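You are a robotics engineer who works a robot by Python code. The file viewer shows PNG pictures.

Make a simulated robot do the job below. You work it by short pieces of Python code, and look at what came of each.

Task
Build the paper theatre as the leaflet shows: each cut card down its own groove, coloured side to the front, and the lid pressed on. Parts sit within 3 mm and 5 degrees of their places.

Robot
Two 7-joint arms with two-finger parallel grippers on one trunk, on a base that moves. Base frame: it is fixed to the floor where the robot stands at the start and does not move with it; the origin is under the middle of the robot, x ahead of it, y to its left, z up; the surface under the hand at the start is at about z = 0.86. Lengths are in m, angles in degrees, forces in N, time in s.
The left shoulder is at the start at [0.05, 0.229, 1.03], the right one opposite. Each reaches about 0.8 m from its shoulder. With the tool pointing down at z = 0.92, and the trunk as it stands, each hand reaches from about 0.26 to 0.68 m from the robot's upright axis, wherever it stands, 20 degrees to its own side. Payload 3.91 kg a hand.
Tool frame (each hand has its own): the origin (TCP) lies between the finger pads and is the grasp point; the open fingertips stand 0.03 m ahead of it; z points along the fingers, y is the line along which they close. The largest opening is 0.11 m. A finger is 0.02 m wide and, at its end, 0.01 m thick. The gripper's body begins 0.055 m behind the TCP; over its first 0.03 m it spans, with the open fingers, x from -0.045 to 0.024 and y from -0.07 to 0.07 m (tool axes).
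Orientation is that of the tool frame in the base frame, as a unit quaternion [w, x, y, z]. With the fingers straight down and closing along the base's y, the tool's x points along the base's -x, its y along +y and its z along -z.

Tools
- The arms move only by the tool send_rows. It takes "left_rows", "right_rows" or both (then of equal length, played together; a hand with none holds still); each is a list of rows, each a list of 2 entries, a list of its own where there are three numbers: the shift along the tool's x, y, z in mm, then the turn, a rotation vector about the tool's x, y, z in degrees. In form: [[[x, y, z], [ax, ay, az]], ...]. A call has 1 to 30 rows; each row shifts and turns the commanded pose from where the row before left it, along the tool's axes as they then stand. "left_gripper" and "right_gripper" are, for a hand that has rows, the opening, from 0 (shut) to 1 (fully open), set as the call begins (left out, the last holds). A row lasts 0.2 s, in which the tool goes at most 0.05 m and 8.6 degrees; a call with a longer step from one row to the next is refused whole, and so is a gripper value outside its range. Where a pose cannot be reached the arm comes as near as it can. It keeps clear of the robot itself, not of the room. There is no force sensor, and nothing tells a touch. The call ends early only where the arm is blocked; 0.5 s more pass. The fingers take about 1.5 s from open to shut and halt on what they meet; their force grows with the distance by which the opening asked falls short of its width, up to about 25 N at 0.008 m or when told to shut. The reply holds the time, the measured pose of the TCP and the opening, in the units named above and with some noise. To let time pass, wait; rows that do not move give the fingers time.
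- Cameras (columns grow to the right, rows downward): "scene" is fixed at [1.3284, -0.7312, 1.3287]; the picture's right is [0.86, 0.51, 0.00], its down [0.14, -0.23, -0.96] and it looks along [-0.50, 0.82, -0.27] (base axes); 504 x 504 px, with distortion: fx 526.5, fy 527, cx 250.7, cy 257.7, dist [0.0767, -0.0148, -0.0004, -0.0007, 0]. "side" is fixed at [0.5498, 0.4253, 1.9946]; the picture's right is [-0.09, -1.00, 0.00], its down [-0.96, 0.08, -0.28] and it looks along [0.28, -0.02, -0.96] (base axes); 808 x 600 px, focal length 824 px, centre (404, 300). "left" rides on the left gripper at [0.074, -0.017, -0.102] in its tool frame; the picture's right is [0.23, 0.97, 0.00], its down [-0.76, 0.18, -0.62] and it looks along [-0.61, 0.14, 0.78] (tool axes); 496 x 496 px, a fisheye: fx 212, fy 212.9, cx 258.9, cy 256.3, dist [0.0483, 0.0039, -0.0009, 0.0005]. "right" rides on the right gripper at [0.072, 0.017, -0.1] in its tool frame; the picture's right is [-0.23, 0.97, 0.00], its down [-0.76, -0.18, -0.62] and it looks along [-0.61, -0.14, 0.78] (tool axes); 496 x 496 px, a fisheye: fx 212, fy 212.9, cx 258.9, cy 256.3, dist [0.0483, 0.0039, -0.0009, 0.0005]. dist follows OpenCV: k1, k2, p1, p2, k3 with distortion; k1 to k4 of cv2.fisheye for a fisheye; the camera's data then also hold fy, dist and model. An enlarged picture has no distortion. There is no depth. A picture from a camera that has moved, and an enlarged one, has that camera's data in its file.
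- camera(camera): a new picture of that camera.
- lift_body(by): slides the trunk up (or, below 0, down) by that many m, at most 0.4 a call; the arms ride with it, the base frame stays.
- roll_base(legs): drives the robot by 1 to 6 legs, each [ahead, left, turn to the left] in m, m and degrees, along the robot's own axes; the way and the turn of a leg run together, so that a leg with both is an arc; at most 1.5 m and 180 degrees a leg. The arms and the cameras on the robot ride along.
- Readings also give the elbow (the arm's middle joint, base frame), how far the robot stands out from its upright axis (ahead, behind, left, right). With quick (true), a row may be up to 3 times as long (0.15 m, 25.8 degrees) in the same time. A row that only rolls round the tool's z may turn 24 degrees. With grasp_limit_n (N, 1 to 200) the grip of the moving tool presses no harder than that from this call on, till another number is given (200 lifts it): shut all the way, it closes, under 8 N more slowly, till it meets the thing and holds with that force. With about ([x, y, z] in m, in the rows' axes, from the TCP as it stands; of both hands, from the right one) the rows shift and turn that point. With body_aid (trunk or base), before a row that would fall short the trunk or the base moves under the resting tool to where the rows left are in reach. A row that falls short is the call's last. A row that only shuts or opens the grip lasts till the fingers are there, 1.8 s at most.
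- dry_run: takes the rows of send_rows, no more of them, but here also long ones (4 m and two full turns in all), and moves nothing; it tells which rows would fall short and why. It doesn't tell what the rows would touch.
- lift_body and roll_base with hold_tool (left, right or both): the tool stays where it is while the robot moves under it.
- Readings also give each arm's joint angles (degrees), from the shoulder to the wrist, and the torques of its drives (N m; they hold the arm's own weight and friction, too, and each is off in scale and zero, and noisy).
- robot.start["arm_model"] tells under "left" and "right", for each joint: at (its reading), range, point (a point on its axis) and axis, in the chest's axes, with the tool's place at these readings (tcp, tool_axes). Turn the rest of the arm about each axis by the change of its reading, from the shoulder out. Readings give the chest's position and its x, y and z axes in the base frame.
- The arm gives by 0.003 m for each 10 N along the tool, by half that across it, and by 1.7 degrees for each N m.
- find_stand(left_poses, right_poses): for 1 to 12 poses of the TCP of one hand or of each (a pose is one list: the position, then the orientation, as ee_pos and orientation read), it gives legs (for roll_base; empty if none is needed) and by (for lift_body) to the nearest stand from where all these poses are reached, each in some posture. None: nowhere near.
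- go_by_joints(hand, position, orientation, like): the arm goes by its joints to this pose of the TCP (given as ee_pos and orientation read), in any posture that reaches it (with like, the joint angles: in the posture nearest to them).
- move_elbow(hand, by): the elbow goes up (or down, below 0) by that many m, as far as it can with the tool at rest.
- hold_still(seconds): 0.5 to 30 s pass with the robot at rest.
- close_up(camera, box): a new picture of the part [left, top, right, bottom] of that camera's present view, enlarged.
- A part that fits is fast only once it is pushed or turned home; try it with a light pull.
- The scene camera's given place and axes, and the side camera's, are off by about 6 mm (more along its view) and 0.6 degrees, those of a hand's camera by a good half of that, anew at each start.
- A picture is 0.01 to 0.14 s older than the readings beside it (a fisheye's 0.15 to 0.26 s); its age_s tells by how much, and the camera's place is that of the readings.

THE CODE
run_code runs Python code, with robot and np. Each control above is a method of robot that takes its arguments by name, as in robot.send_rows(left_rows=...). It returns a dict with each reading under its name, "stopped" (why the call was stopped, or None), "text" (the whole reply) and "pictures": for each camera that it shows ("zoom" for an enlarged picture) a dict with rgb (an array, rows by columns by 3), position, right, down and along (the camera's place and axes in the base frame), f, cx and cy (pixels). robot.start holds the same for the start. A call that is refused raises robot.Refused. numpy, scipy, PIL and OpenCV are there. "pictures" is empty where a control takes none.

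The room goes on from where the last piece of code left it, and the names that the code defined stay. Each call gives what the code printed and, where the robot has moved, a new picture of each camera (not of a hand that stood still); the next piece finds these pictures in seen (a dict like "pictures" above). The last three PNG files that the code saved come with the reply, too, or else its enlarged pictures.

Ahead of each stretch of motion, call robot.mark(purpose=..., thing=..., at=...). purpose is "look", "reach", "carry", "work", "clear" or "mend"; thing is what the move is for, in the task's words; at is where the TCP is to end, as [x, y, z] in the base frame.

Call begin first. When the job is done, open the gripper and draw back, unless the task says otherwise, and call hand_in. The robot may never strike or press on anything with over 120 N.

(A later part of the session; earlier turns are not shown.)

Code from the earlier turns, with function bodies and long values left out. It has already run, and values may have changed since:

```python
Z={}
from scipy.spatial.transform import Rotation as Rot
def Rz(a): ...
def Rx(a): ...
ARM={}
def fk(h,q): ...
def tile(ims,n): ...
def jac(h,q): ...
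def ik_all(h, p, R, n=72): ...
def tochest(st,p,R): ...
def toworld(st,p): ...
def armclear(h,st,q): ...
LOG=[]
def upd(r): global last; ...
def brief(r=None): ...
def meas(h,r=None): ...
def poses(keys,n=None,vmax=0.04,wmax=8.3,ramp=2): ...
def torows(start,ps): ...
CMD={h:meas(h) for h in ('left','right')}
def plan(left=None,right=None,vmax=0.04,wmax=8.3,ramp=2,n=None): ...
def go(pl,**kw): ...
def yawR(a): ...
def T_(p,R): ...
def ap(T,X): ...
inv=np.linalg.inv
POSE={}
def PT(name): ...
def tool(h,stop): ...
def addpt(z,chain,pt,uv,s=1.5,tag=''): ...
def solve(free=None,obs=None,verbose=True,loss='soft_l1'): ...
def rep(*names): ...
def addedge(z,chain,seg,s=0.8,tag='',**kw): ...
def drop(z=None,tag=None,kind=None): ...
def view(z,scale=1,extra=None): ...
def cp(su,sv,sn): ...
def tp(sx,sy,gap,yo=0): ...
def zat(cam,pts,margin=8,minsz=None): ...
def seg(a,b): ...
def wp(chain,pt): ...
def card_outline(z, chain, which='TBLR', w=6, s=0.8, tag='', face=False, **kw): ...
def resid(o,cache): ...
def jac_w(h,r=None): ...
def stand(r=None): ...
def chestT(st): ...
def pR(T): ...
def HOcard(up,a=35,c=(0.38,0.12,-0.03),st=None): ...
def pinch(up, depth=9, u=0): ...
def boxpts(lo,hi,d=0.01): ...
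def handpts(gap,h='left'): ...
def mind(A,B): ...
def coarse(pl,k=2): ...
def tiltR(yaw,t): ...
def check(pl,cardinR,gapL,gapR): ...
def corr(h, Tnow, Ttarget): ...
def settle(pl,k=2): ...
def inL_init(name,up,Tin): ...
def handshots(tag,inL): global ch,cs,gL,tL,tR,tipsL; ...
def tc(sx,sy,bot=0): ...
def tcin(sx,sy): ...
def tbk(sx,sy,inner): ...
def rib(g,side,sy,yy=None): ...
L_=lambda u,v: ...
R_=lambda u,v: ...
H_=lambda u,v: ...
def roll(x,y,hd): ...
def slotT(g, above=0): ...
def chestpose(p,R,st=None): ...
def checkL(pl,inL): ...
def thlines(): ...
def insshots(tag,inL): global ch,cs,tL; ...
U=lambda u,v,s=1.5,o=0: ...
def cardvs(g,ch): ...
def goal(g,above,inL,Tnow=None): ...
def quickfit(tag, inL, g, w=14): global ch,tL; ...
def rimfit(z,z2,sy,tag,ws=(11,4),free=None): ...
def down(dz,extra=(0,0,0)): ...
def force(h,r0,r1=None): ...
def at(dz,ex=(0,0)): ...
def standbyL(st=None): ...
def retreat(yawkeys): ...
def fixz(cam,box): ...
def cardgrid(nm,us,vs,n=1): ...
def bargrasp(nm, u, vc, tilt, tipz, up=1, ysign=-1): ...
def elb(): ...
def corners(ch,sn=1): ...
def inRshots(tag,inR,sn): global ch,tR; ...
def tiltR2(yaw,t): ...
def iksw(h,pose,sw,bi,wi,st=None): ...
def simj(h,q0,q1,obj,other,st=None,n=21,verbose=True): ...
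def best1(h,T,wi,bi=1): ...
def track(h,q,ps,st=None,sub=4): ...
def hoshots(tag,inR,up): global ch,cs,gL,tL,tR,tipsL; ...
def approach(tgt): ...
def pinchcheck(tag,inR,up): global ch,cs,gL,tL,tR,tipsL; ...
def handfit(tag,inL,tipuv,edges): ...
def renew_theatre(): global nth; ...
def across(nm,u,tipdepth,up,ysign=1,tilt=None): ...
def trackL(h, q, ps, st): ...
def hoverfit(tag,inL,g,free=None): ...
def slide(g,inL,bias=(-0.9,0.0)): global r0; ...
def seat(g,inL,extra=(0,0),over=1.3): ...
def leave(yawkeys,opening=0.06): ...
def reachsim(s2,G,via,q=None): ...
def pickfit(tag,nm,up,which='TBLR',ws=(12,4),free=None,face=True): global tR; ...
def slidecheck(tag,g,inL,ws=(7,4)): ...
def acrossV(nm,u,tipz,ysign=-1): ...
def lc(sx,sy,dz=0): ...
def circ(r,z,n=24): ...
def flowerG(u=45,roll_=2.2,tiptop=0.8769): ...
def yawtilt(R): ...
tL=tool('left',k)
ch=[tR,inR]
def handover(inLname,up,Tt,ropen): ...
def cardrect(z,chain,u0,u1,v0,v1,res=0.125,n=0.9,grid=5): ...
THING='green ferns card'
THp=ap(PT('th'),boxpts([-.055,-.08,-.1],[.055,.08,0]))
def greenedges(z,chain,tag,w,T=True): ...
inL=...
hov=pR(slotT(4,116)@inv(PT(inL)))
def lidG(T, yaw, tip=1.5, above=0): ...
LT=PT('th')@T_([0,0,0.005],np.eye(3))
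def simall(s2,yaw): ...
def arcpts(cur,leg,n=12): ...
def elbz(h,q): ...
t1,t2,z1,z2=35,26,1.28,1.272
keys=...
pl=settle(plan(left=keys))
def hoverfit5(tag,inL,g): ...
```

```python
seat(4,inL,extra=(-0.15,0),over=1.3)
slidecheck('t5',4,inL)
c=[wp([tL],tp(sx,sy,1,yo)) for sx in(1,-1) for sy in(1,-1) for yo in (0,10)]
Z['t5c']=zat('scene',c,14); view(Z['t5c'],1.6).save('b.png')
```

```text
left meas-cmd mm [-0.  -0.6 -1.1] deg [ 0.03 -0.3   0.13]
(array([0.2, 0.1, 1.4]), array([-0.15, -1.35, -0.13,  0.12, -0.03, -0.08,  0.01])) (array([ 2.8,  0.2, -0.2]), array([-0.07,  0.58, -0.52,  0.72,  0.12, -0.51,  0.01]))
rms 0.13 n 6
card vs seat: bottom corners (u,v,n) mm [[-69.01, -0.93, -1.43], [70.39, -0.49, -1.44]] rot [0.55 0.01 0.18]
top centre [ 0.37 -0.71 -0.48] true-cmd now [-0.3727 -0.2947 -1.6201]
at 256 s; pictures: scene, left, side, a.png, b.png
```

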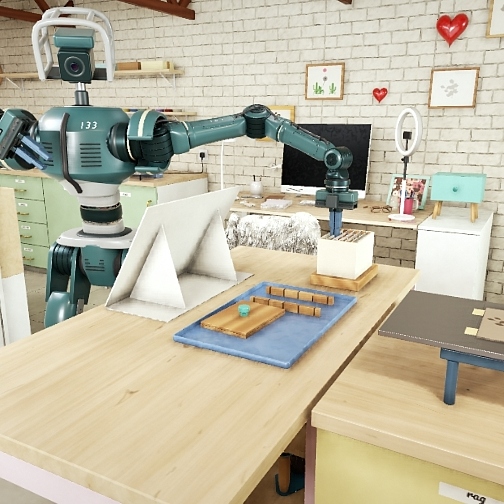

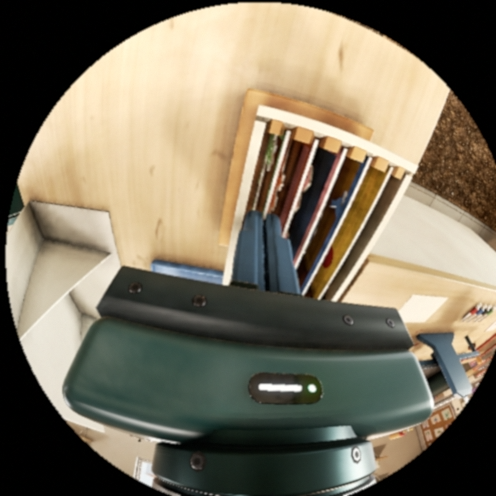

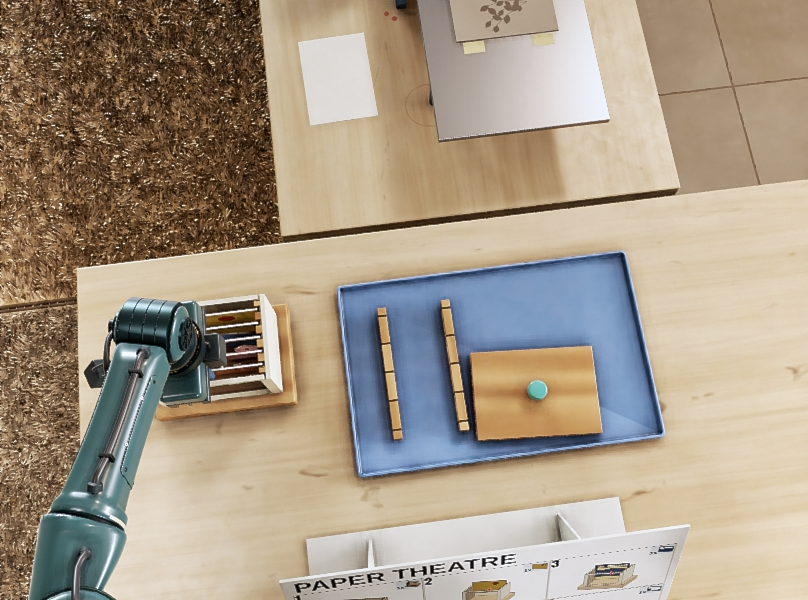

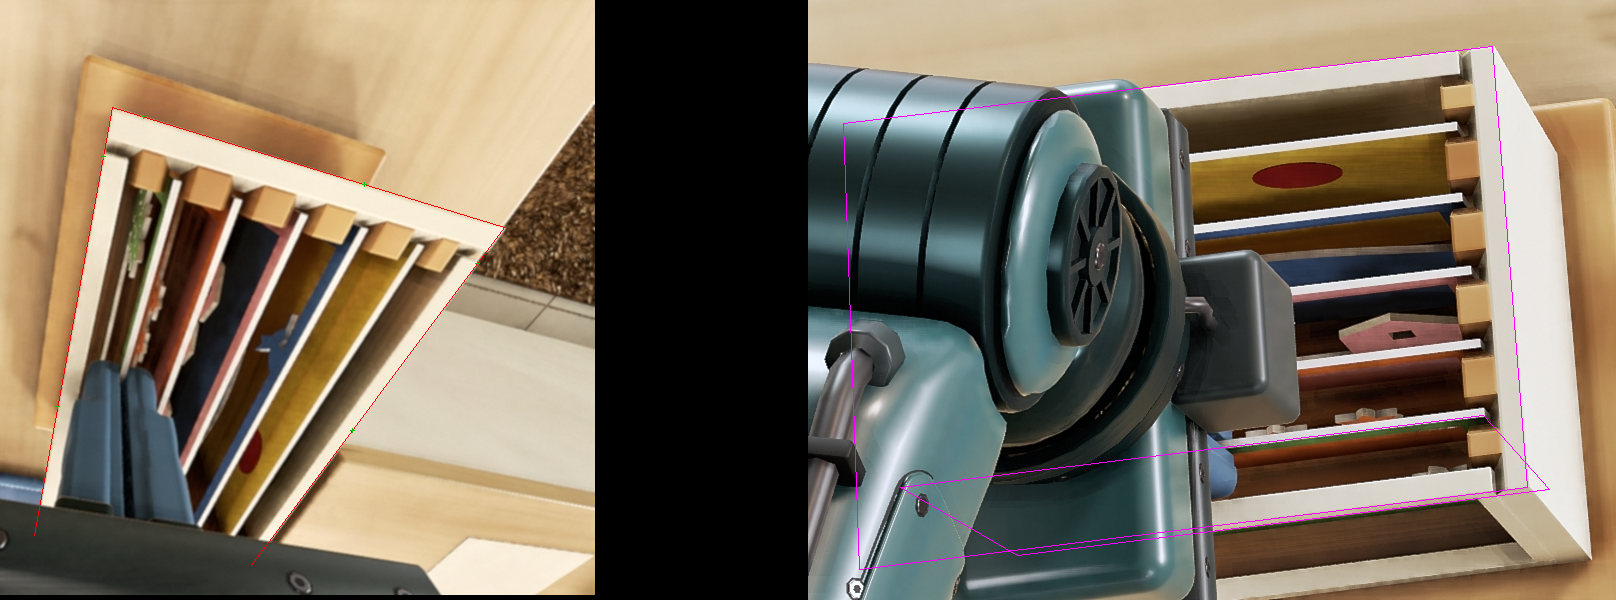

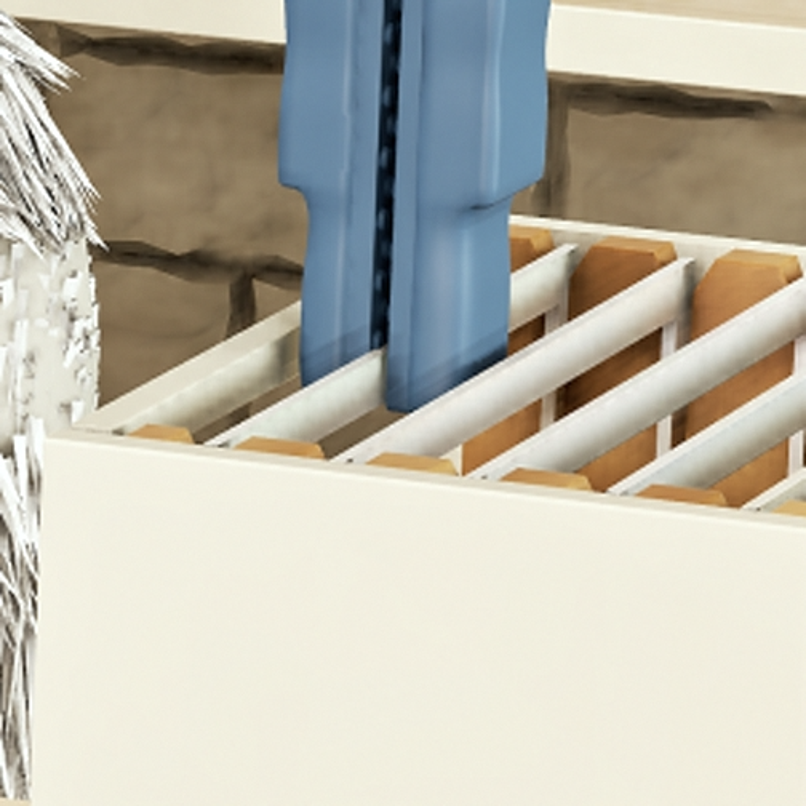

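```python
p,R=CMD['left']; a=[(p,R)]*2+[(p+[0,0,z*1e-3],R) for z in (5,16,32,44)]
robot.mark(purpose='clear',thing=THING,at=a[-1][0].round(3).tolist())
go({'left':a},left_gripper=0.04); brief()
GL=lidG(PT('lid'),0,tip=2.0); H0=(GL[0]+[0,0,0.008],GL[1]); print(GL[0])
keys=[(np.array([0.772,0.56,1.075]),yawR(1)),(np.array([0.738,0.30,1.02]),GL[1]),(GL[0]+[0,0.003,0.05],GL[1]),H0]
pl=settle(plan(left=keys)); print(len(pl['left']))
Qs,err=trackL('left',last['left_joint angles'],pl['left'],stand()); print(np.round(Qs[::3]),Qs[-1].round(),elbz('left',Qs[-1]),round(err,4),np.round([armclear('left',stand(),q) for q in Qs],3))
print('theatre',min(mind(ap(T_(*q),handpts(0.05)),THp) for q in pl['left']))
print(robot.dry_run(left_rows=torows(CMD['left'],pl['left']))['text'][:300])
```

```text
left meas-cmd mm [-0.1 -0.7 -1.1] deg [ 0.11 -0.22  0.13]
t 258.1 stopped None base [0.0599, 0.4338, -69.7] chest [0.0601, 0.433, 1.2395]
left [0.7747, 0.6577, 1.055] [0.004, 0.693, 0.721, 0.0] gap 0.0041 
   q [64.4, 126.8, -90.4, 71.5, 111.9, -75.1, -76.2] elbow [0.4861, 0.6989, 1.3154] tq [-3.32, 6.28, 5.05, -2.78, 0.05, 0.08, 0.01]
right [0.226, 0.1139, 1.2239] [-0.367, 0.733, -0.513, 0.254] gap 0.0181 
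   q [103.1, 37.2, -85.1, 118.9, -66.4, 43.6, 80.1] elbow [-0.2116, 0.0138, 1.3011] tq [11.01, 0.08, 6.19, -1.9, 0.11, -0.81, 0.0]
[0.7305 0.2327 0.9077]
17
[[ 63. 126. -89.  73. 112. -76. -75.]
 [ 57. 122. -77.  82. 109. -78. -59.]
 [ 53. 111. -67.  88. 103. -79. -42.]
 [ 51.  95. -58.  86.  93. -83. -29.]
 [ 51.  77. -59.  76.  84. -81. -24.]
 [ 48.  74. -60.  73.  83. -76. -25.]] [ 48.  74. -60.  73.  83. -76. -25.] [0.596 0.491 1.179] 0.0 [0.144 0.144 0.142 0.138 0.131 0.122 0.111 0.097 0.082 0.065 0.048 0.032 0.018 0.011 0.007 0.007 0.007]
theatre 0.03996076536376559
every row is in reach
at 258 s; pictures: scene, left, side
```

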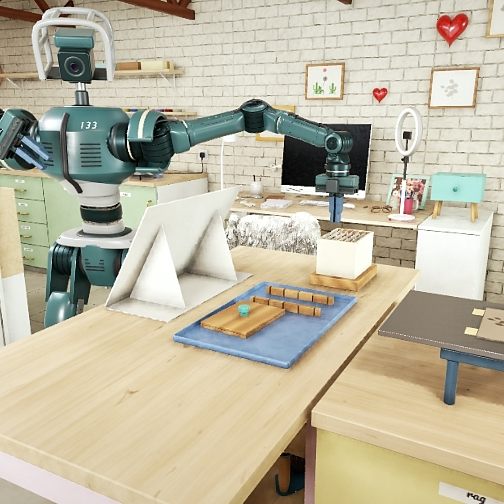

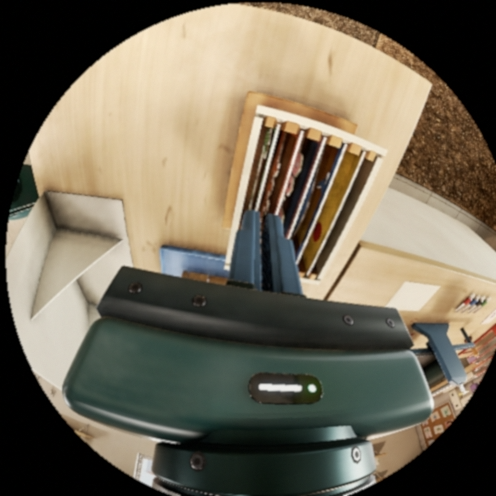

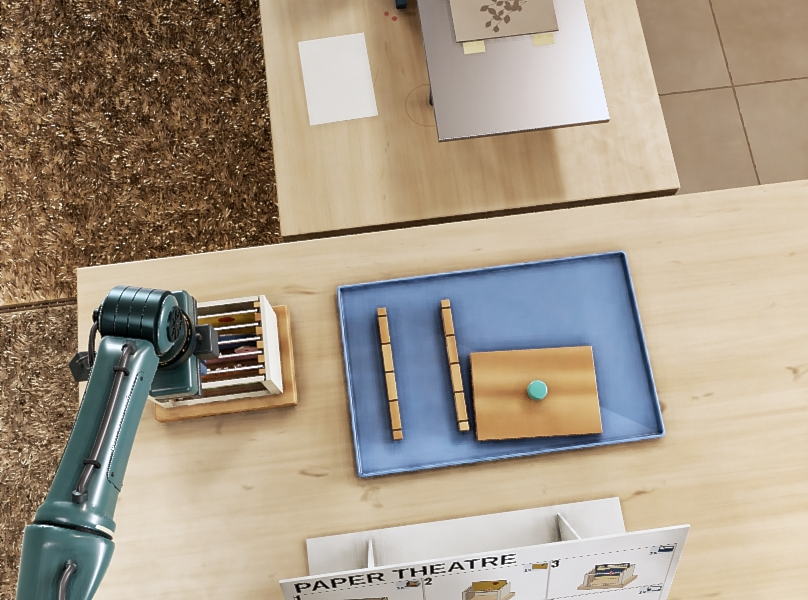

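```python
def swivel(h,q,dz):
    q=np.array(q,float); z0=elbz(h,q)[2]; p,R,_,_=jac(h,q)
    for i in range(400):
        _,_,_,J=jac(h,q); n=np.linalg.svd(J)[2][-1]
        zs=[toworld(stand(),fk(h,q+sg*n)[2])[3][2] for sg in(1,-1)]; sg=1 if (zs[0]>zs[1])==(dz>0) else -1
        q=q+sg*n*0.7
        p0,R0,_,J=jac(h,q); e=np.r_[p-p0,Rot.from_matrix(R@R0.T).as_rotvec()]; q+=np.degrees(np.linalg.pinv(J)@e)
        if abs(elbz(h,q)[2]-z0)>=abs(dz): break
    return q
GT=lidG(LT,0,tip=2.0)
for dz in (0.03,0.05,0.07,0.085):
    q=swivel('left',last['left_joint angles'],dz)
    Qs,err=trackL('left',q,pl['left']+[GL],stand()); q2=Qs[-1]
    Q2,err2=trackL('left',q2,poses([GL,(GL[0]+[0,0.01,0.08],GL[1]),(np.array([0.78,0.48,1.085]),GT[1]),(GT[0]+[0,0,0.04],GT[1]),GT]),stand())
    print(dz,q.round(),'lid',q2.round(),elbz('left',q2),round(min(armclear('left',stand(),x) for x in Qs),3),round(err,4),'top',Q2[-1].round(),elbz('left',Q2[-1]),round(err2,4))
```

```text
0.03 [ 52. 127. -91.  72. 123. -68. -80.] lid [ 31.  69. -36.  72.  74. -82. -27.] [0.587 0.493 1.145] -0.023 0.0 top [ 53. 117. -94.  58. 126. -69. -85.] [0.525 0.657 1.313] 0.0
0.05 [ 43. 127. -91.  72. 133. -64. -84.] lid [-61. 129.  -2.  73. 148. -40. -44.] [0.58  0.379 1.317] 0.088 0.0093 top [ 27. 116. -92.  58. 151. -61. -94.] [0.542 0.617 1.346] 0.0
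0.07 [ 31. 126. -92.  72. 145. -59. -90.] lid [-60. 134.  -9.  75. 159. -37. -51.] [0.572 0.362 1.328] 0.089 0.007 top [ 20. 116. -92.  58. 159. -60. -98.] [0.547 0.604 1.351] 0.0
0.085 [  16.  126.  -92.   72.  163.  -55. -100.] lid [-61. 134.  -9.  74. 160. -38. -51.] [0.572 0.361 1.326] 0.089 0.0054 top [ 20. 116. -92.  58. 159. -60. -98.] [0.547 0.604 1.352] 0.0
at 258 s; pictures: none, as the robot has not moved
```

```python
print(ARM['left']['rng'].tolist())
HL=(GL[0]+[0,0,0.075],GL[1]); q0=np.array(last['left_joint angles'])
pc,Rc=tochest(stand(),*HL); sols=ik_all('left',pc,Rc,72)
cand=[]
for x in sols:
    q=np.array(x[3]); e=elbz('left',q)
    if e[2]>1.235 and q[5]<0 and 0<q[4] and (q>ARM['left']['rng'][:,0]+4).all() and (q<ARM['left']['rng'][:,1]-4).all():
        Qp=[q0+(q-q0)*f for f in np.linspace(0,1,21)]
        TT=[T_(toworld(stand(),fk('left',y)[0][None])[0],Rz(stand()[2])@fk('left',y)[1]) for y in Qp]
        th=min(mind(ap(T,handpts(0.005)),THp) for T in TT); lf=min(armclear('left',stand(),y) for y in Qp)
        Qd,err=trackL('left',q,poses([HL,GL]),stand())
        print(x[:3],q.round(),e,'th',round(th,3),'lf',round(lf,3),'zmax',round(max(T[2,3] for T in TT),3),'zmin',round(min(T[2,3] for T in TT),3),'-> ',Qd[-1].round(),round(armclear('left',stand(),Qd[-1]),3),round(err,4))
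```

```text
[[-66.0, 170.0], [-23.0, 147.0], [-147.0, 147.0], [2.0, 144.0], [-164.0, 164.0], [-115.0, 115.0], [-172.0, 172.0]]
(np.float64(15.0), 1, 0) [-48. 136. -15.  78. 159. -45. -50.] [0.558 0.376 1.373] th 0.034 lf 0.122 zmax 1.172 zmin 0.983 ->  [-60. 134.  -9.  75. 159. -37. -51.] 0.089 0.0082
(np.float64(20.0), 1, 0) [-47. 133. -12.  78. 152. -46. -46.] [0.564 0.389 1.369] th 0.034 lf 0.122 zmax 1.168 zmin 0.983 ->  [-61. 130.  -3.  73. 149. -39. -45.] 0.092 0.0093
(np.float64(25.0), 1, 0) [-46. 130.  -8.  78. 145. -48. -42.] [0.57  0.402 1.363] th 0.034 lf 0.122 zmax 1.163 zmin 0.983 ->  [-61. 129.  -2.  73. 147. -40. -43.] 0.092 0.0091
(np.float64(30.0), 1, 0) [-45. 127.  -5.  78. 139. -50. -39.] [0.576 0.414 1.356] th 0.034 lf 0.122 zmax 1.158 zmin 0.983 ->  [-59. 138. -16.  77. 171. -35. -59.] 0.088 0.0155
(np.float64(35.0), 1, 0) [-45. 124.  -1.  78. 134. -52. -36.] [0.581 0.426 1.348] th 0.034 lf 0.122 zmax 1.154 zmin 0.983 ->  [-59. 133.  -9.  75. 159. -37. -50.] 0.09 0.0097
(np.float64(40.0), 1, 0) [-45. 121.   3.  78. 128. -54. -33.] [0.585 0.437 1.338] th 0.034 lf 0.122 zmax 1.151 zmin 0.983 ->  [-60. 135. -11.  75. 163. -37. -53.] 0.089 0.0092
(np.float64(45.0), 1, 0) [-46. 118.   7.  78. 123. -57. -31.] [0.589 0.448 1.328] th 0.034 lf 0.117 zmax 1.148 zmin 0.983 ->  [-61. 125.   4.  73. 137. -42. -38.] 0.093 0.0129
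(np.float64(50.0), 1, 0) [-47. 115.  12.  78. 118. -59. -29.] [0.593 0.458 1.317] th 0.034 lf 0.11 zmax 1.145 zmin 0.983 ->  [-60. 135. -11.  75. 163. -36. -53.] 0.089 0.0096
(np.float64(55.0), 1, 0) [-49. 112.  18.  78. 114. -62. -28.] [0.596 0.467 1.305] th 0.034 lf 0.102 zmax 1.144 zmin 0.983 ->  [-60. 135. -10.  75. 162. -37. -53.] 0.089 0.0078
(np.float64(60.0), 1, 0) [-52. 109.  25.  78. 109. -65. -26.] [0.598 0.475 1.292] th 0.034 lf 0.093 zmax 1.143 zmin 0.983 ->  [-60. 134.  -9.  75. 160. -37. -51.] 0.09 0.0111
(np.float64(65.0), 1, 0) [-57. 106.  34.  78. 105. -68. -25.] [0.6   0.482 1.279] th 0.034 lf 0.084 zmax 1.144 zmin 0.983 ->  [-60. 133.  -7.  73. 155. -37. -47.] 0.093 0.0144
(np.float64(70.0), 0, 0) [ 115.   76. -135.   78.  101.  -71.  -24.] [0.601 0.488 1.265] th 0.002 lf 0.046 zmax 1.054 zmin 0.933 ->  [ 103.   71. -137.   72.  107.  -58.  -27.] 0.063 0.0
(np.float64(75.0), 0, 0) [ 105.   78. -121.   78.   97.  -75.  -24.] [0.601 0.493 1.25 ] th 0.001 lf 0.049 zmax 1.054 zmin 0.948 ->  [  94.   73. -124.   72.  101.  -62.  -26.] 0.052 0.0
at 258 s; pictures: none, as the robot has not moved
```

```python
st0=stand()
def elbz2(st,q): return toworld(st,fk('left',q)[2])[3].round(3)
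def trial(dzT,keys_fn,label):
    st=(st0[0],st0[1],st0[2],st0[3]+dzT); p,R=CMD['left']; start=(p+[0,0,dzT],R)
    ps=poses([start]+keys_fn(dzT)+[(GL[0]+[0,0.003,0.05],GL[1]),GL]); Qs,err=trackL('left',q0,ps,st); q2=Qs[-1]
    Q2,err2=trackL('left',q2,poses([GL,(GL[0]+[0,0.01,0.08],GL[1]),(np.array([0.78,0.48,1.085]),GT[1]),(GT[0]+[0,0,0.04],GT[1]),GT]),st)
    print(label,dzT,'lid',q2.round(),elbz2(st,q2),round(min(armclear('left',st,x) for x in Qs),3),round(err,4),'| top',Q2[-1].round(),elbz2(st,Q2[-1]),round(min(armclear('left',st,x) for x in Q2),3),round(err2,4))
for dzT in (0,0.04):
    trial(dzT,lambda d:[(np.array([0.772,0.56,1.075+d]),yawR(1)),(np.array([0.738,0.30,1.02]),GL[1])],'plain')
    trial(dzT,lambda d:[(np.array([0.78,0.56,1.05]),yawR(1)),(np.array([0.77,0.40,0.97]),GL[1])],'low')
    trial(dzT,lambda d:[(np.array([0.72,0.56,1.06]),yawR(1)),(np.array([0.69,0.40,0.98]),GL[1])],'low,in')
    trial(dzT,lambda d:[(np.array([0.80,0.56,1.06]),yawR(1)),(np.array([0.80,0.36,1.0]),GL[1])],'out')
    trial(dzT,lambda d:[(np.array([0.772,0.56,1.12+d]),yawR(1)),(np.array([0.738,0.30,1.12]),GL[1])],'high')
```

```text
plain 0 lid [ 47.  74. -61.  72.  83. -75. -25.] [0.595 0.489 1.177] 0.004 0.0 | top [ 67. 118. -95.  58. 113. -75. -81.] [0.518 0.673 1.288] 0.008 0.0
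low 0 lid [ 57.  75. -74.  72.  87. -72. -25.] [0.598 0.486 1.19 ] 0.015 0.0 | top [ 76. 118. -95.  58. 105. -79. -80.] [0.515 0.68  1.268] 0.019 0.0
low,in 0 lid [ 54.  75. -70.  72.  86. -73. -25.] [0.597 0.487 1.186] 0.012 0.0 | top [ 73. 118. -95.  58. 107. -78. -80.] [0.516 0.678 1.274] 0.016 0.0
out 0 lid [ 53.  74. -68.  72.  85. -74. -25.] [0.597 0.488 1.184] 0.011 0.0 | top [ 72. 118. -95.  58. 108. -77. -80.] [0.516 0.677 1.277] 0.014 0.0
high 0 lid [ 33.  70. -38.  72.  75. -81. -27.] [0.588 0.493 1.148] -0.02 0.0 | top [ 54. 117. -94.  58. 125. -69. -84.] [0.525 0.659 1.311] -0.015 0.0
plain 0.04 lid [ 48.  71. -66.  68.  84. -69. -27.] [0.594 0.478 1.205] 0.034 0.0 | top [  67.  115. -103.   57.  119.  -68.  -83.] [0.528 0.664 1.32 ] 0.038 0.0
low 0.04 lid [ 60.  72. -85.  68.  90. -65. -26.] [0.598 0.471 1.224] 0.05 0.0 | top [  81.  116. -104.   57.  106.  -74.  -80.] [0.52  0.676 1.294] 0.054 0.0
low,in 0.04 lid [ 58.  72. -81.  68.  89. -66. -26.] [0.597 0.473 1.22 ] 0.047 0.0 | top [  78.  116. -104.   57.  109.  -73.  -81.] [0.522 0.674 1.3  ] 0.051 0.0
out 0.04 lid [ 57.  72. -80.  68.  89. -66. -26.] [0.597 0.473 1.219] 0.046 0.0 | top [  77.  116. -104.   57.  109.  -72.  -81.] [0.522 0.673 1.301] 0.05 0.0
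high 0.04 lid [ 35.  68. -47.  68.  77. -75. -28.] [0.587 0.483 1.182] 0.012 0.0 | top [  54.  114. -101.   57.  130.  -64.  -86.] [0.535 0.65  1.339] 0.018 0.0
at 258 s; pictures: none, as the robot has not moved
```

```python
THING='lid'
robot.mark(purpose='reach',thing=THING,at=GL[0].round(3).tolist())
r=upd(robot.lift_body(by=0.04)); brief()
for h in CMD: CMD[h]=meas(h)
H0=(GL[0]+[0,0,0.03],GL[1])
keys=[(np.array([0.78,0.55,1.06]),yawR(1)),(np.array([0.765,0.40,0.985]),GL[1]),(GL[0]+[0.003,0.025,0.045],GL[1]),H0]
pl=settle(plan(left=keys)); print(len(pl['left']))
Qs,err=trackL('left',last['left_joint angles'],pl['left']+[GL],stand()); print(np.round(Qs[::3]),Qs[-1].round(),elbz('left',Qs[-1]),round(err,4),np.round([armclear('left',stand(),q) for q in Qs],3))
print('theatre',np.round([mind(ap(T_(*q),handpts(0.05)),THp) for q in pl['left']],3),'tips z',np.round([q[0][2]-0.03 for q in pl['left']],3))
print(robot.dry_run(left_rows=torows(CMD['left'],pl['left']))['text'][:300])
```

```text
t 259.2 stopped None base [0.0599, 0.4338, -69.7] chest [0.0597, 0.433, 1.2762]
left [0.7746, 0.6575, 1.0935] [0.004, 0.694, 0.72, -0.002] gap 0.0041 
   q [63.3, 126.9, -90.0, 71.6, 112.8, -74.9, -76.4] elbow [0.4813, 0.6976, 1.3541] tq [-4.16, 7.87, 5.32, -2.36, -0.01, -0.07, 0.04]
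right [0.2255, 0.1127, 1.2614] [-0.367, 0.733, -0.513, 0.253] gap 0.0181 
   q [103.4, 37.2, -84.9, 118.8, -66.0, 43.8, 80.1] elbow [-0.2102, 0.0115, 1.3357] tq [11.43, 0.12, 6.51, -2.18, 0.18, -0.73, 0.0]
16
[[ 63. 126. -89.  72. 113. -75. -75.]
 [ 59. 118. -86.  79. 109. -71. -61.]
 [ 57. 106. -84.  82. 103. -66. -47.]
 [ 57.  92. -80.  81.  95. -68. -34.]
 [ 60.  77. -79.  74.  89. -71. -26.]
 [ 60.  75. -79.  72.  88. -71. -25.]] [ 57.  72. -80.  68.  89. -67. -26.] [0.597 0.474 1.217] 0.0 [0.173 0.17  0.163 0.156 0.146 0.136 0.124 0.112 0.1   0.089 0.078 0.067 0.058 0.053 0.053 0.053 0.043]
theatre [0.071 0.064 0.052 0.044 0.058 0.086 0.109 0.11  0.127 0.155 0.186 0.218 0.238 0.247 0.247 0.247] tips z [1.06  1.054 1.042 1.029 1.013 0.994 0.975 0.959 0.949 0.942 0.935 0.926 0.915 0.908 0.908 0.908]
every row is in reach
at 259 s; pictures: scene, right, left, side
```

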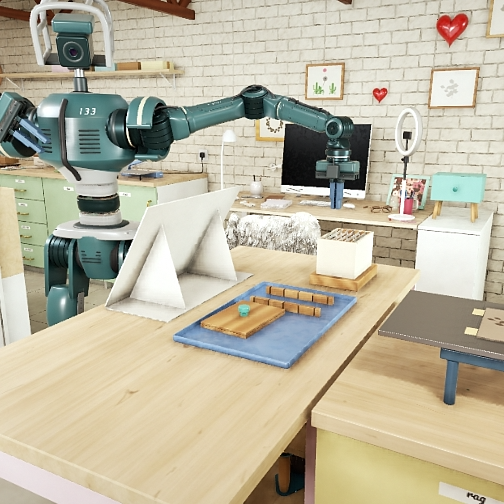

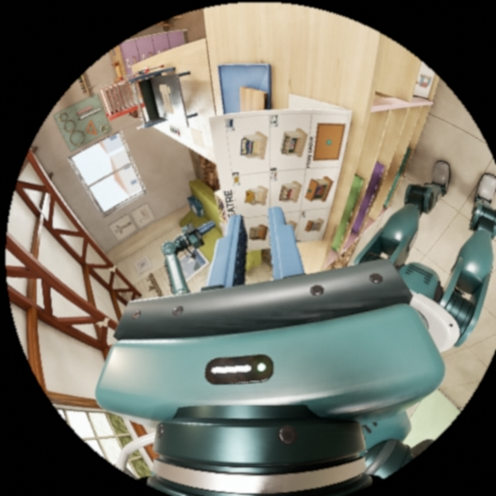

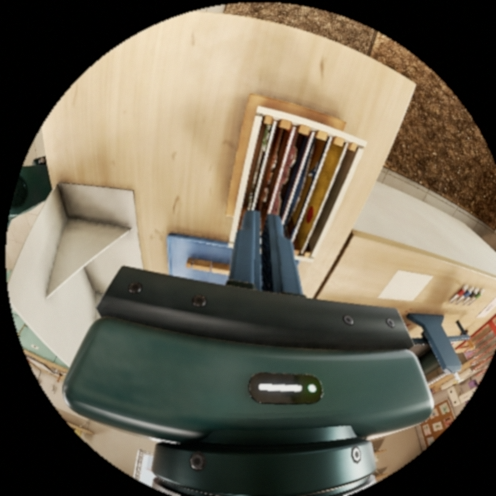

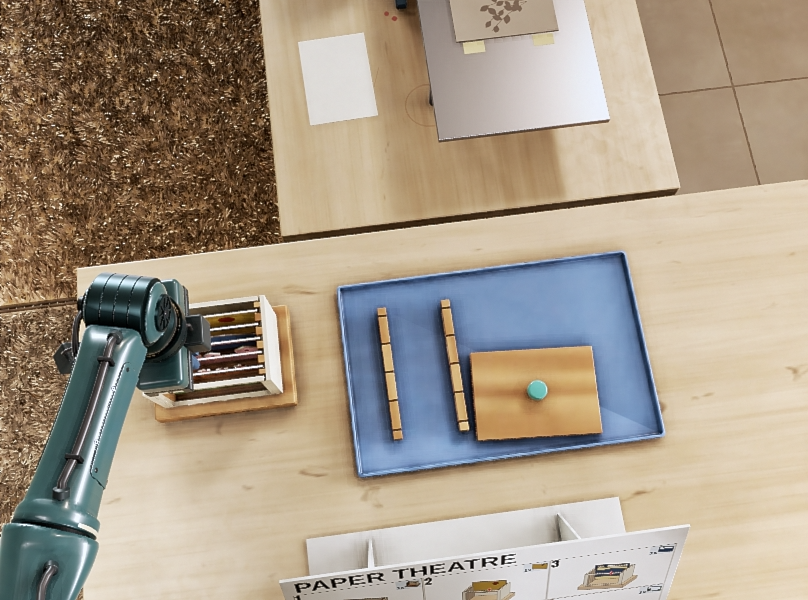

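```python
go(pl,left_gripper=0.42); brief(); print('arm clear',armclear('left',stand(),last['left_joint angles']))
z=renew_theatre(); view(z,1.3,extra=thlines()[:1]).save('b.png')
k=len(LOG)-1; tL=tool('left',k); POSE[tL]['s'][:3]=1.8; gL=last['left_finger_gap']*1e3
def lidpts(chain,dz=0): return [wp(chain,lc(*k,dz)) for k in((1,1),(1,-1),(-1,-1),(-1,1),(1,1))]
tips=[[wp([tL],tp(sx,sy,gL)) for sx in(1,-1)] for sy in(1,-1)]
Z['g6l']=zat('left',lidpts(['lid']),6); Z['g6c']=zat('scene',tips[0]+tips[1]+circ(13,0),12)
ex=[lidpts(['lid']),circ(13,22),circ(13,12)]+tips
tile([view(Z['g6l'],1.6,extra=ex),view(Z['g6c'],1.6,extra=ex)],2).save('a.png')
```

```text
left meas-cmd mm [ 1.3  1.8 -1.8] deg [ 0.08  0.08 -0.09]
t 262.4 stopped None base [0.0599, 0.4338, -69.7] chest [0.0598, 0.4323, 1.2775]
left [0.7318, 0.2345, 0.9359] [-0.001, 0.717, 0.697, 0.0] gap 0.0458 
   q [61.1, 74.6, -81.1, 71.3, 88.9, -69.7, -25.4] elbow [0.5959, 0.4843, 1.2316] tq [7.97, 6.9, 5.92, 0.1, 0.04, 0.1, 0.02]
right [0.2245, 0.1135, 1.2629] [-0.367, 0.733, -0.513, 0.254] gap 0.0181 
   q [103.3, 37.2, -85.0, 118.8, -66.1, 43.7, 80.0] elbow [-0.2109, 0.0112, 1.3373] tq [11.16, -0.51, 6.3, -2.0, 0.11, -0.8, 0.0]
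arm clear 0.0556300652989771
rms 0.88 n 4
th x [-1.6  -0.01  0.   -0.    0.    0.14] sd [0.07 0.09 0.02 0.01 0.01 0.06] pos [0.8085 0.6578 0.9898]
at 262 s; pictures: scene, left, side, b.png, a.png
```

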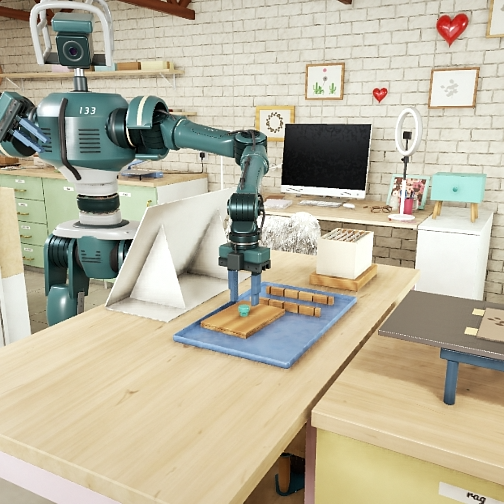

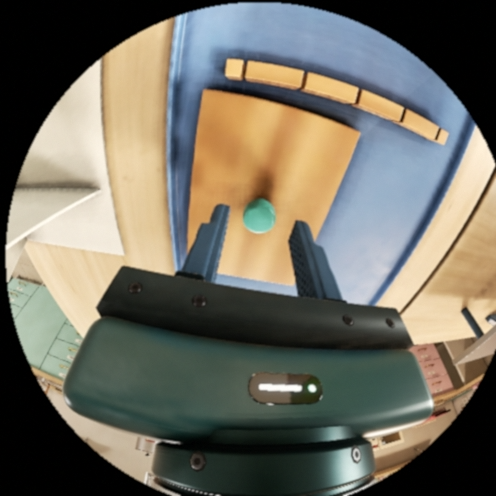

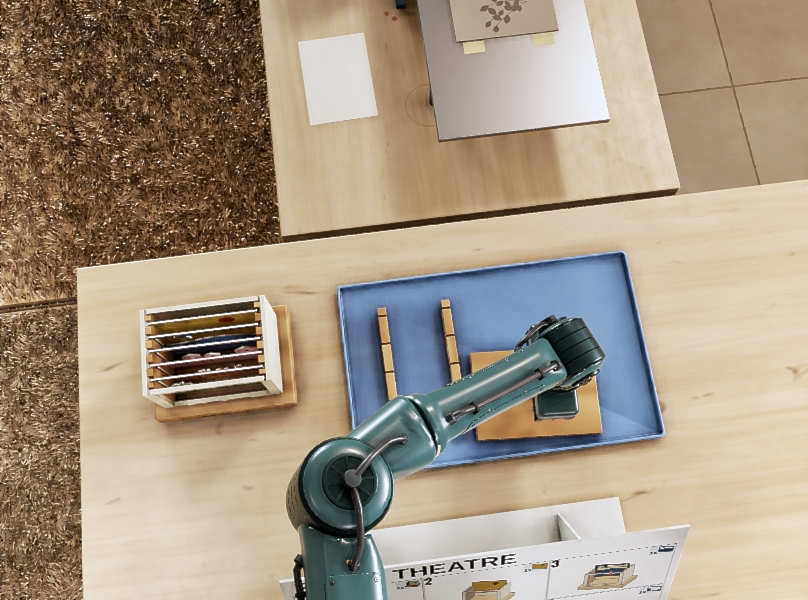

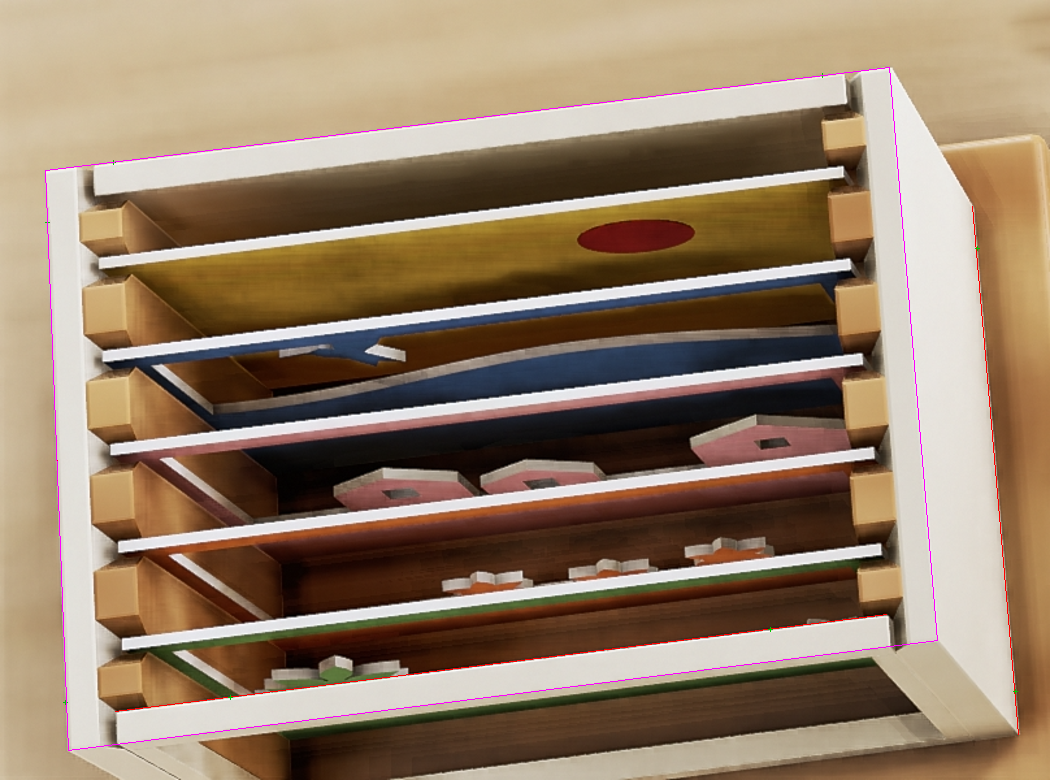

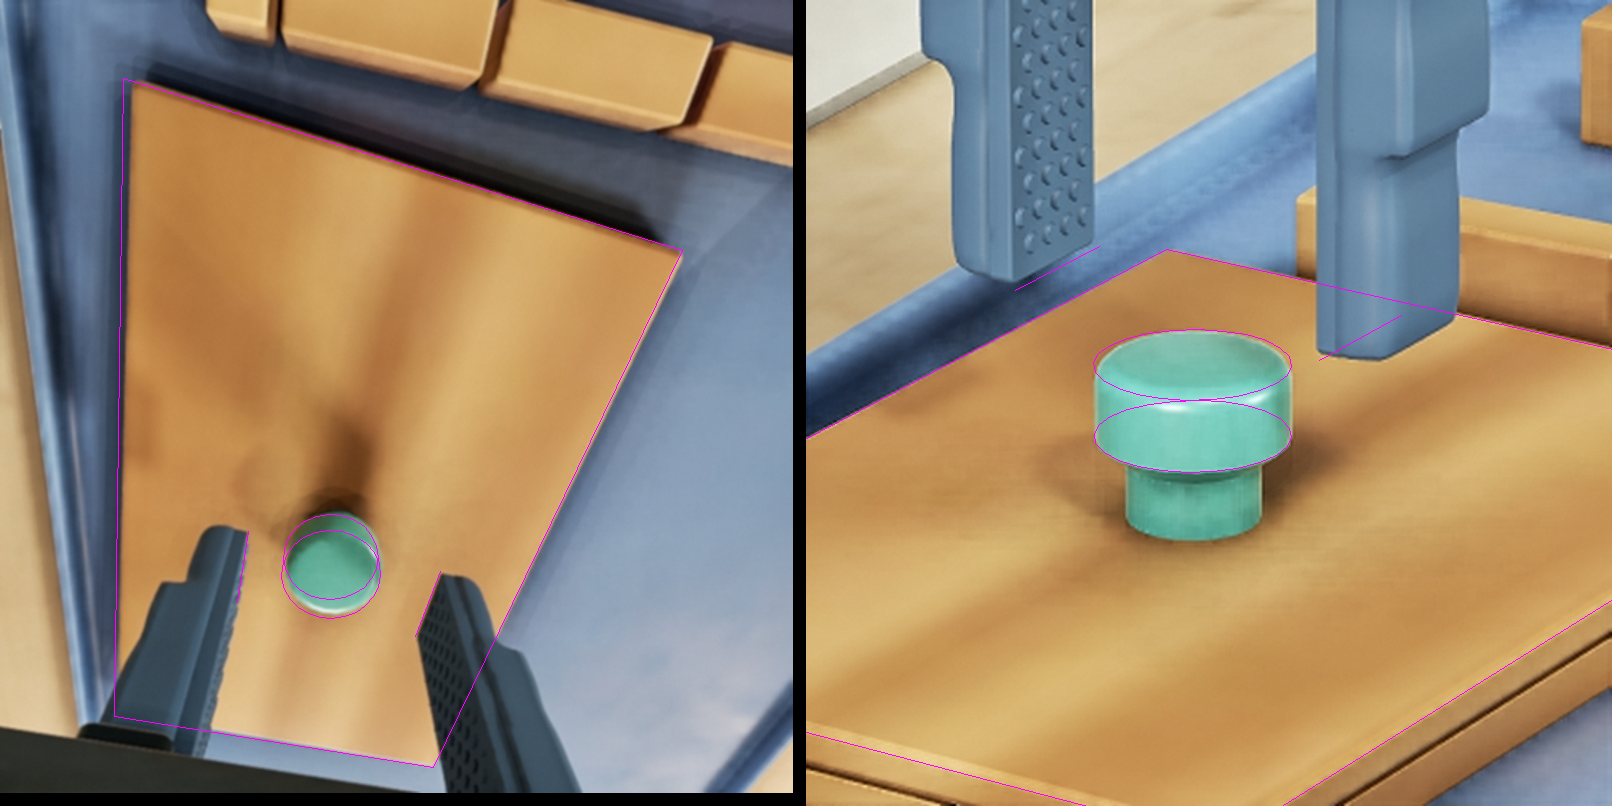

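```python
top=[wp(['th'],tc(sx,sy)) for sx,sy in((1,-1),(-1,-1),(1,1),(-1,1))]
Z['fin_c']=zat('scene',top,4)
ex=thlines()[:1]+[[ap(slotT(g),np.array([u,0,0])*1e-3) for u in(-69.6,69.6)] for g in range(5)]
view(Z['fin_c'],2.6,extra=ex).crop((0,330,1310,980)).save('b.png')
z=Z['g6l']; zs=Z['g6c']
def lidedges(z,chain,tag,w,spec,**kw):
    for (a,b,t0,t1) in spec: addedge(z,chain,seg(lc(*a),lc(*b)),w=w,t0=t0,t1=t1,tag=tag+' %s'%(a,),**kw)
specL=[((1,1),(-1,1),0.05,0.95),((1,1),(1,-1),0.03,0.55),((-1,1),(-1,-1),0.03,0.7),((1,-1),(-1,-1),0.06,0.6)]
addpt(zs,[tL],tp(-1,-1,gL),U(1014,282,1.6,806),2,'g6 tip'); addpt(zs,[tL],tp(1,-1,gL),U(1094,241,1.6,806),2,'g6 tip'); addpt(zs,[tL],tp(-1,1,gL),U(1317,353,1.6,806),2,'g6 tip')
for w in (8,4):
    drop(tag='g6e'); lidedges(z,['lid'],'g6e',w,specL,chan=[1,0,0]); solve(free=[tL],verbose=(w==4))
rep(tL); print((inv(PT(tL))@PT('lid')).round(4))
tips=[[wp([tL],tp(sx,sy,gL)) for sx in(1,-1)] for sy in(1,-1)]; ex=[circ(13,22),circ(13,12)]+tips
tile([view(z,1.6,extra=ex),view(zs,1.6,extra=ex)],2).save('a.png')
tgt=corr('left',PT(tL),T_(*GL)); print((tgt[0]-CMD['left'][0])*1e3,Rot.from_matrix(tgt[1]@CMD['left'][1].T).as_rotvec(degrees=True))
```

```text
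rms 0.63 n 7
left@87 x [-0.26 -0.71 -0.87  0.07 -0.01 -0.22] sd [0.2  0.23 0.21 0.12 0.11 0.12] pos [0.7311 0.2343 0.9368]
[[-0.0023  1.     -0.     -0.0016]
 [ 1.      0.0023 -0.0011 -0.0004]
 [-0.0011 -0.     -1.      0.061 ]
 [ 0.      0.      0.      1.    ]]
[ -0.4833  -1.596  -29.034 ] [-0.0727 -0.1455 -0.1302]
at 262 s; pictures: b.png, a.png
```

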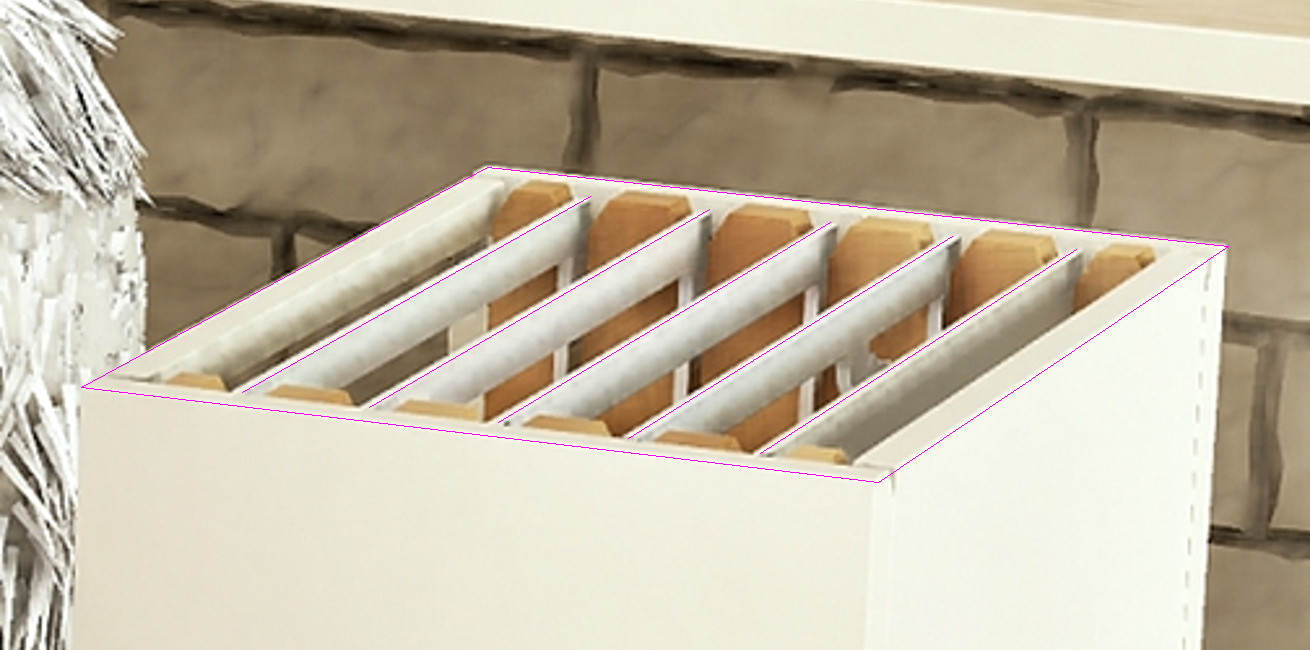

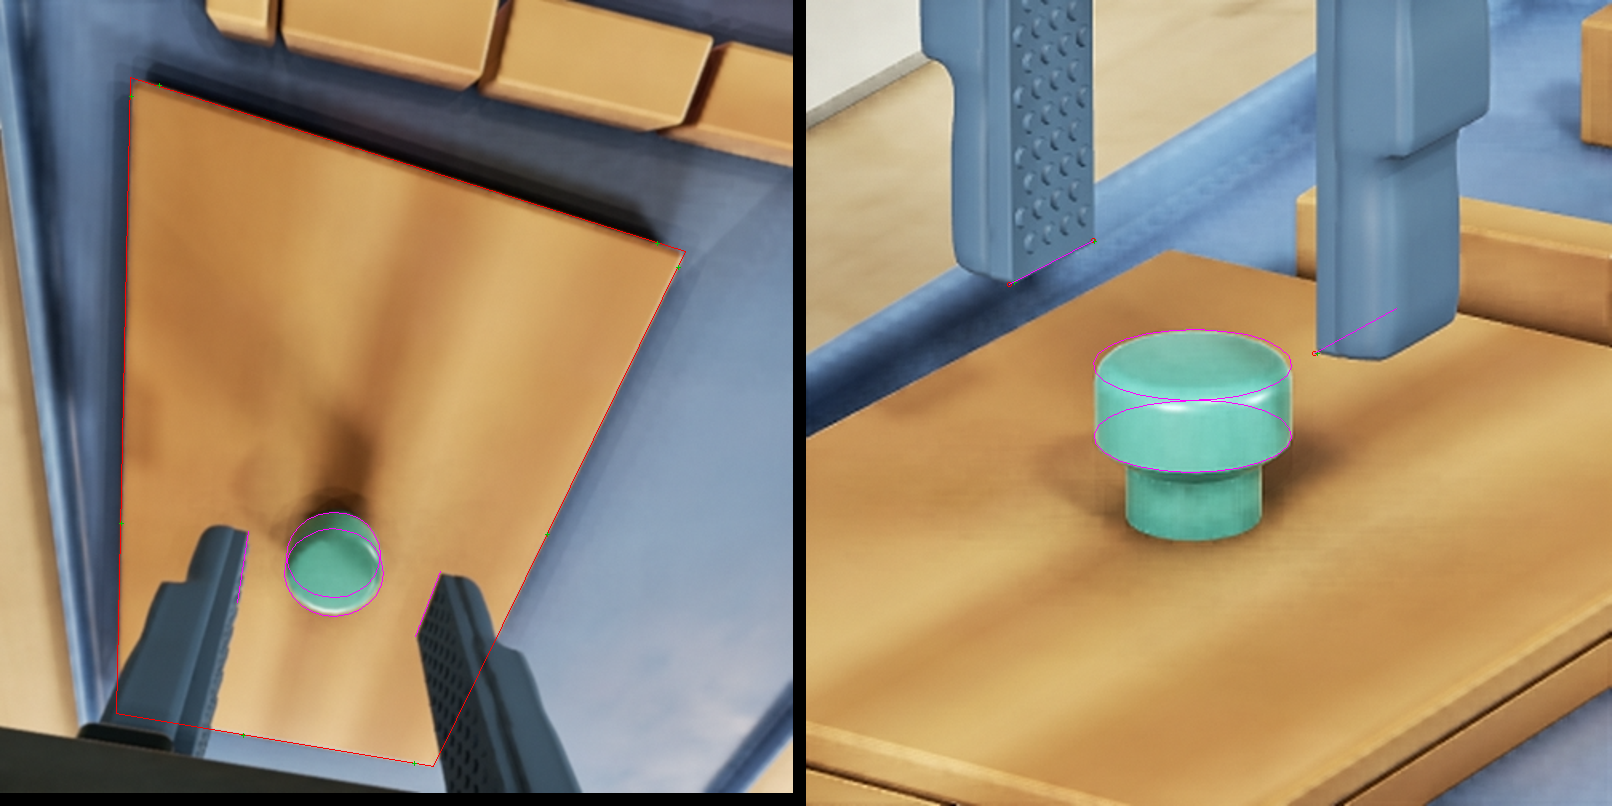

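```python
tgt=(CMD['left'][0]+np.array([-0.3,-1.0,-28.8])*1e-3,tgt[1]); r0=last
go(settle(plan(left=[tgt],vmax=0.01)),left_gripper=0.33); brief(); print(force('left',r0),'arm clear',armclear('left',stand(),last['left_joint angles']))
k=len(LOG)-1; tL=tool('left',k); POSE[tL]['s'][:3]=1.8; gL=last['left_finger_gap']*1e3
z=Z['g6bl']=zat('left',lidpts(['lid']),6); zs=Z['g6bc']=zat('scene',circ(22,0)+circ(13,30),8)
for w in (8,4):
    drop(tag='g6be'); lidedges(z,['lid'],'g6be',w,specL[:3],chan=[1,0,0]); solve(free=[tL],verbose=(w==4))
rep(tL); print((inv(PT(tL))@PT('lid')).round(4))
tips=[[wp([tL],tp(sx,sy,gL)) for sx in(1,-1)] for sy in(1,-1)]; ex=[circ(13,22),circ(13,12)]+tips
tile([view(z,1.6,extra=ex),view(zs,1.6,extra=ex)],2).save('a.png')
```

```text
left meas-cmd mm [ 1.   2.2 -0. ] deg [0.07 0.15 0.04]
t 263.7 stopped None base [0.0599, 0.4338, -69.7] chest [0.0598, 0.4323, 1.2775]
left [0.7312, 0.2339, 0.9089] [0.0, 0.717, 0.697, 0.0] gap 0.036 
   q [58.2, 72.2, -81.6, 68.3, 89.2, -66.1, -26.2] elbow [0.5978, 0.475, 1.2224] tq [8.14, 7.22, 5.49, 0.12, -0.06, 0.06, 0.08]
right [0.2246, 0.1136, 1.2629] [-0.367, 0.733, -0.513, 0.254] gap 0.0181 
   q [103.3, 37.1, -85.0, 118.8, -66.1, 43.7, 80.0] elbow [-0.2099, 0.0114, 1.3397] tq [10.9, 0.08, 6.17, -1.99, 0.1, -0.81, 0.0]
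(array([-0.3, -0.4,  0.3]), array([ 0.17,  0.32, -0.43,  0.02, -0.1 , -0.04,  0.06])) arm clear 0.0461679013239676
rms 0.5 n 3
left@88 x [-1.26 -1.    0.66 -0.    0.   -0.19] sd [0.17 0.23 0.38 0.12 0.12 0.11] pos [0.7302 0.2327 0.9082]
[[-0.0017  1.     -0.0011  0.    ]
 [ 1.      0.0017  0.0015  0.0004]
 [ 0.0015 -0.0011 -1.      0.0325]
 [ 0.      0.      0.      1.    ]]
at 264 s; pictures: scene, left, side, a.png
```

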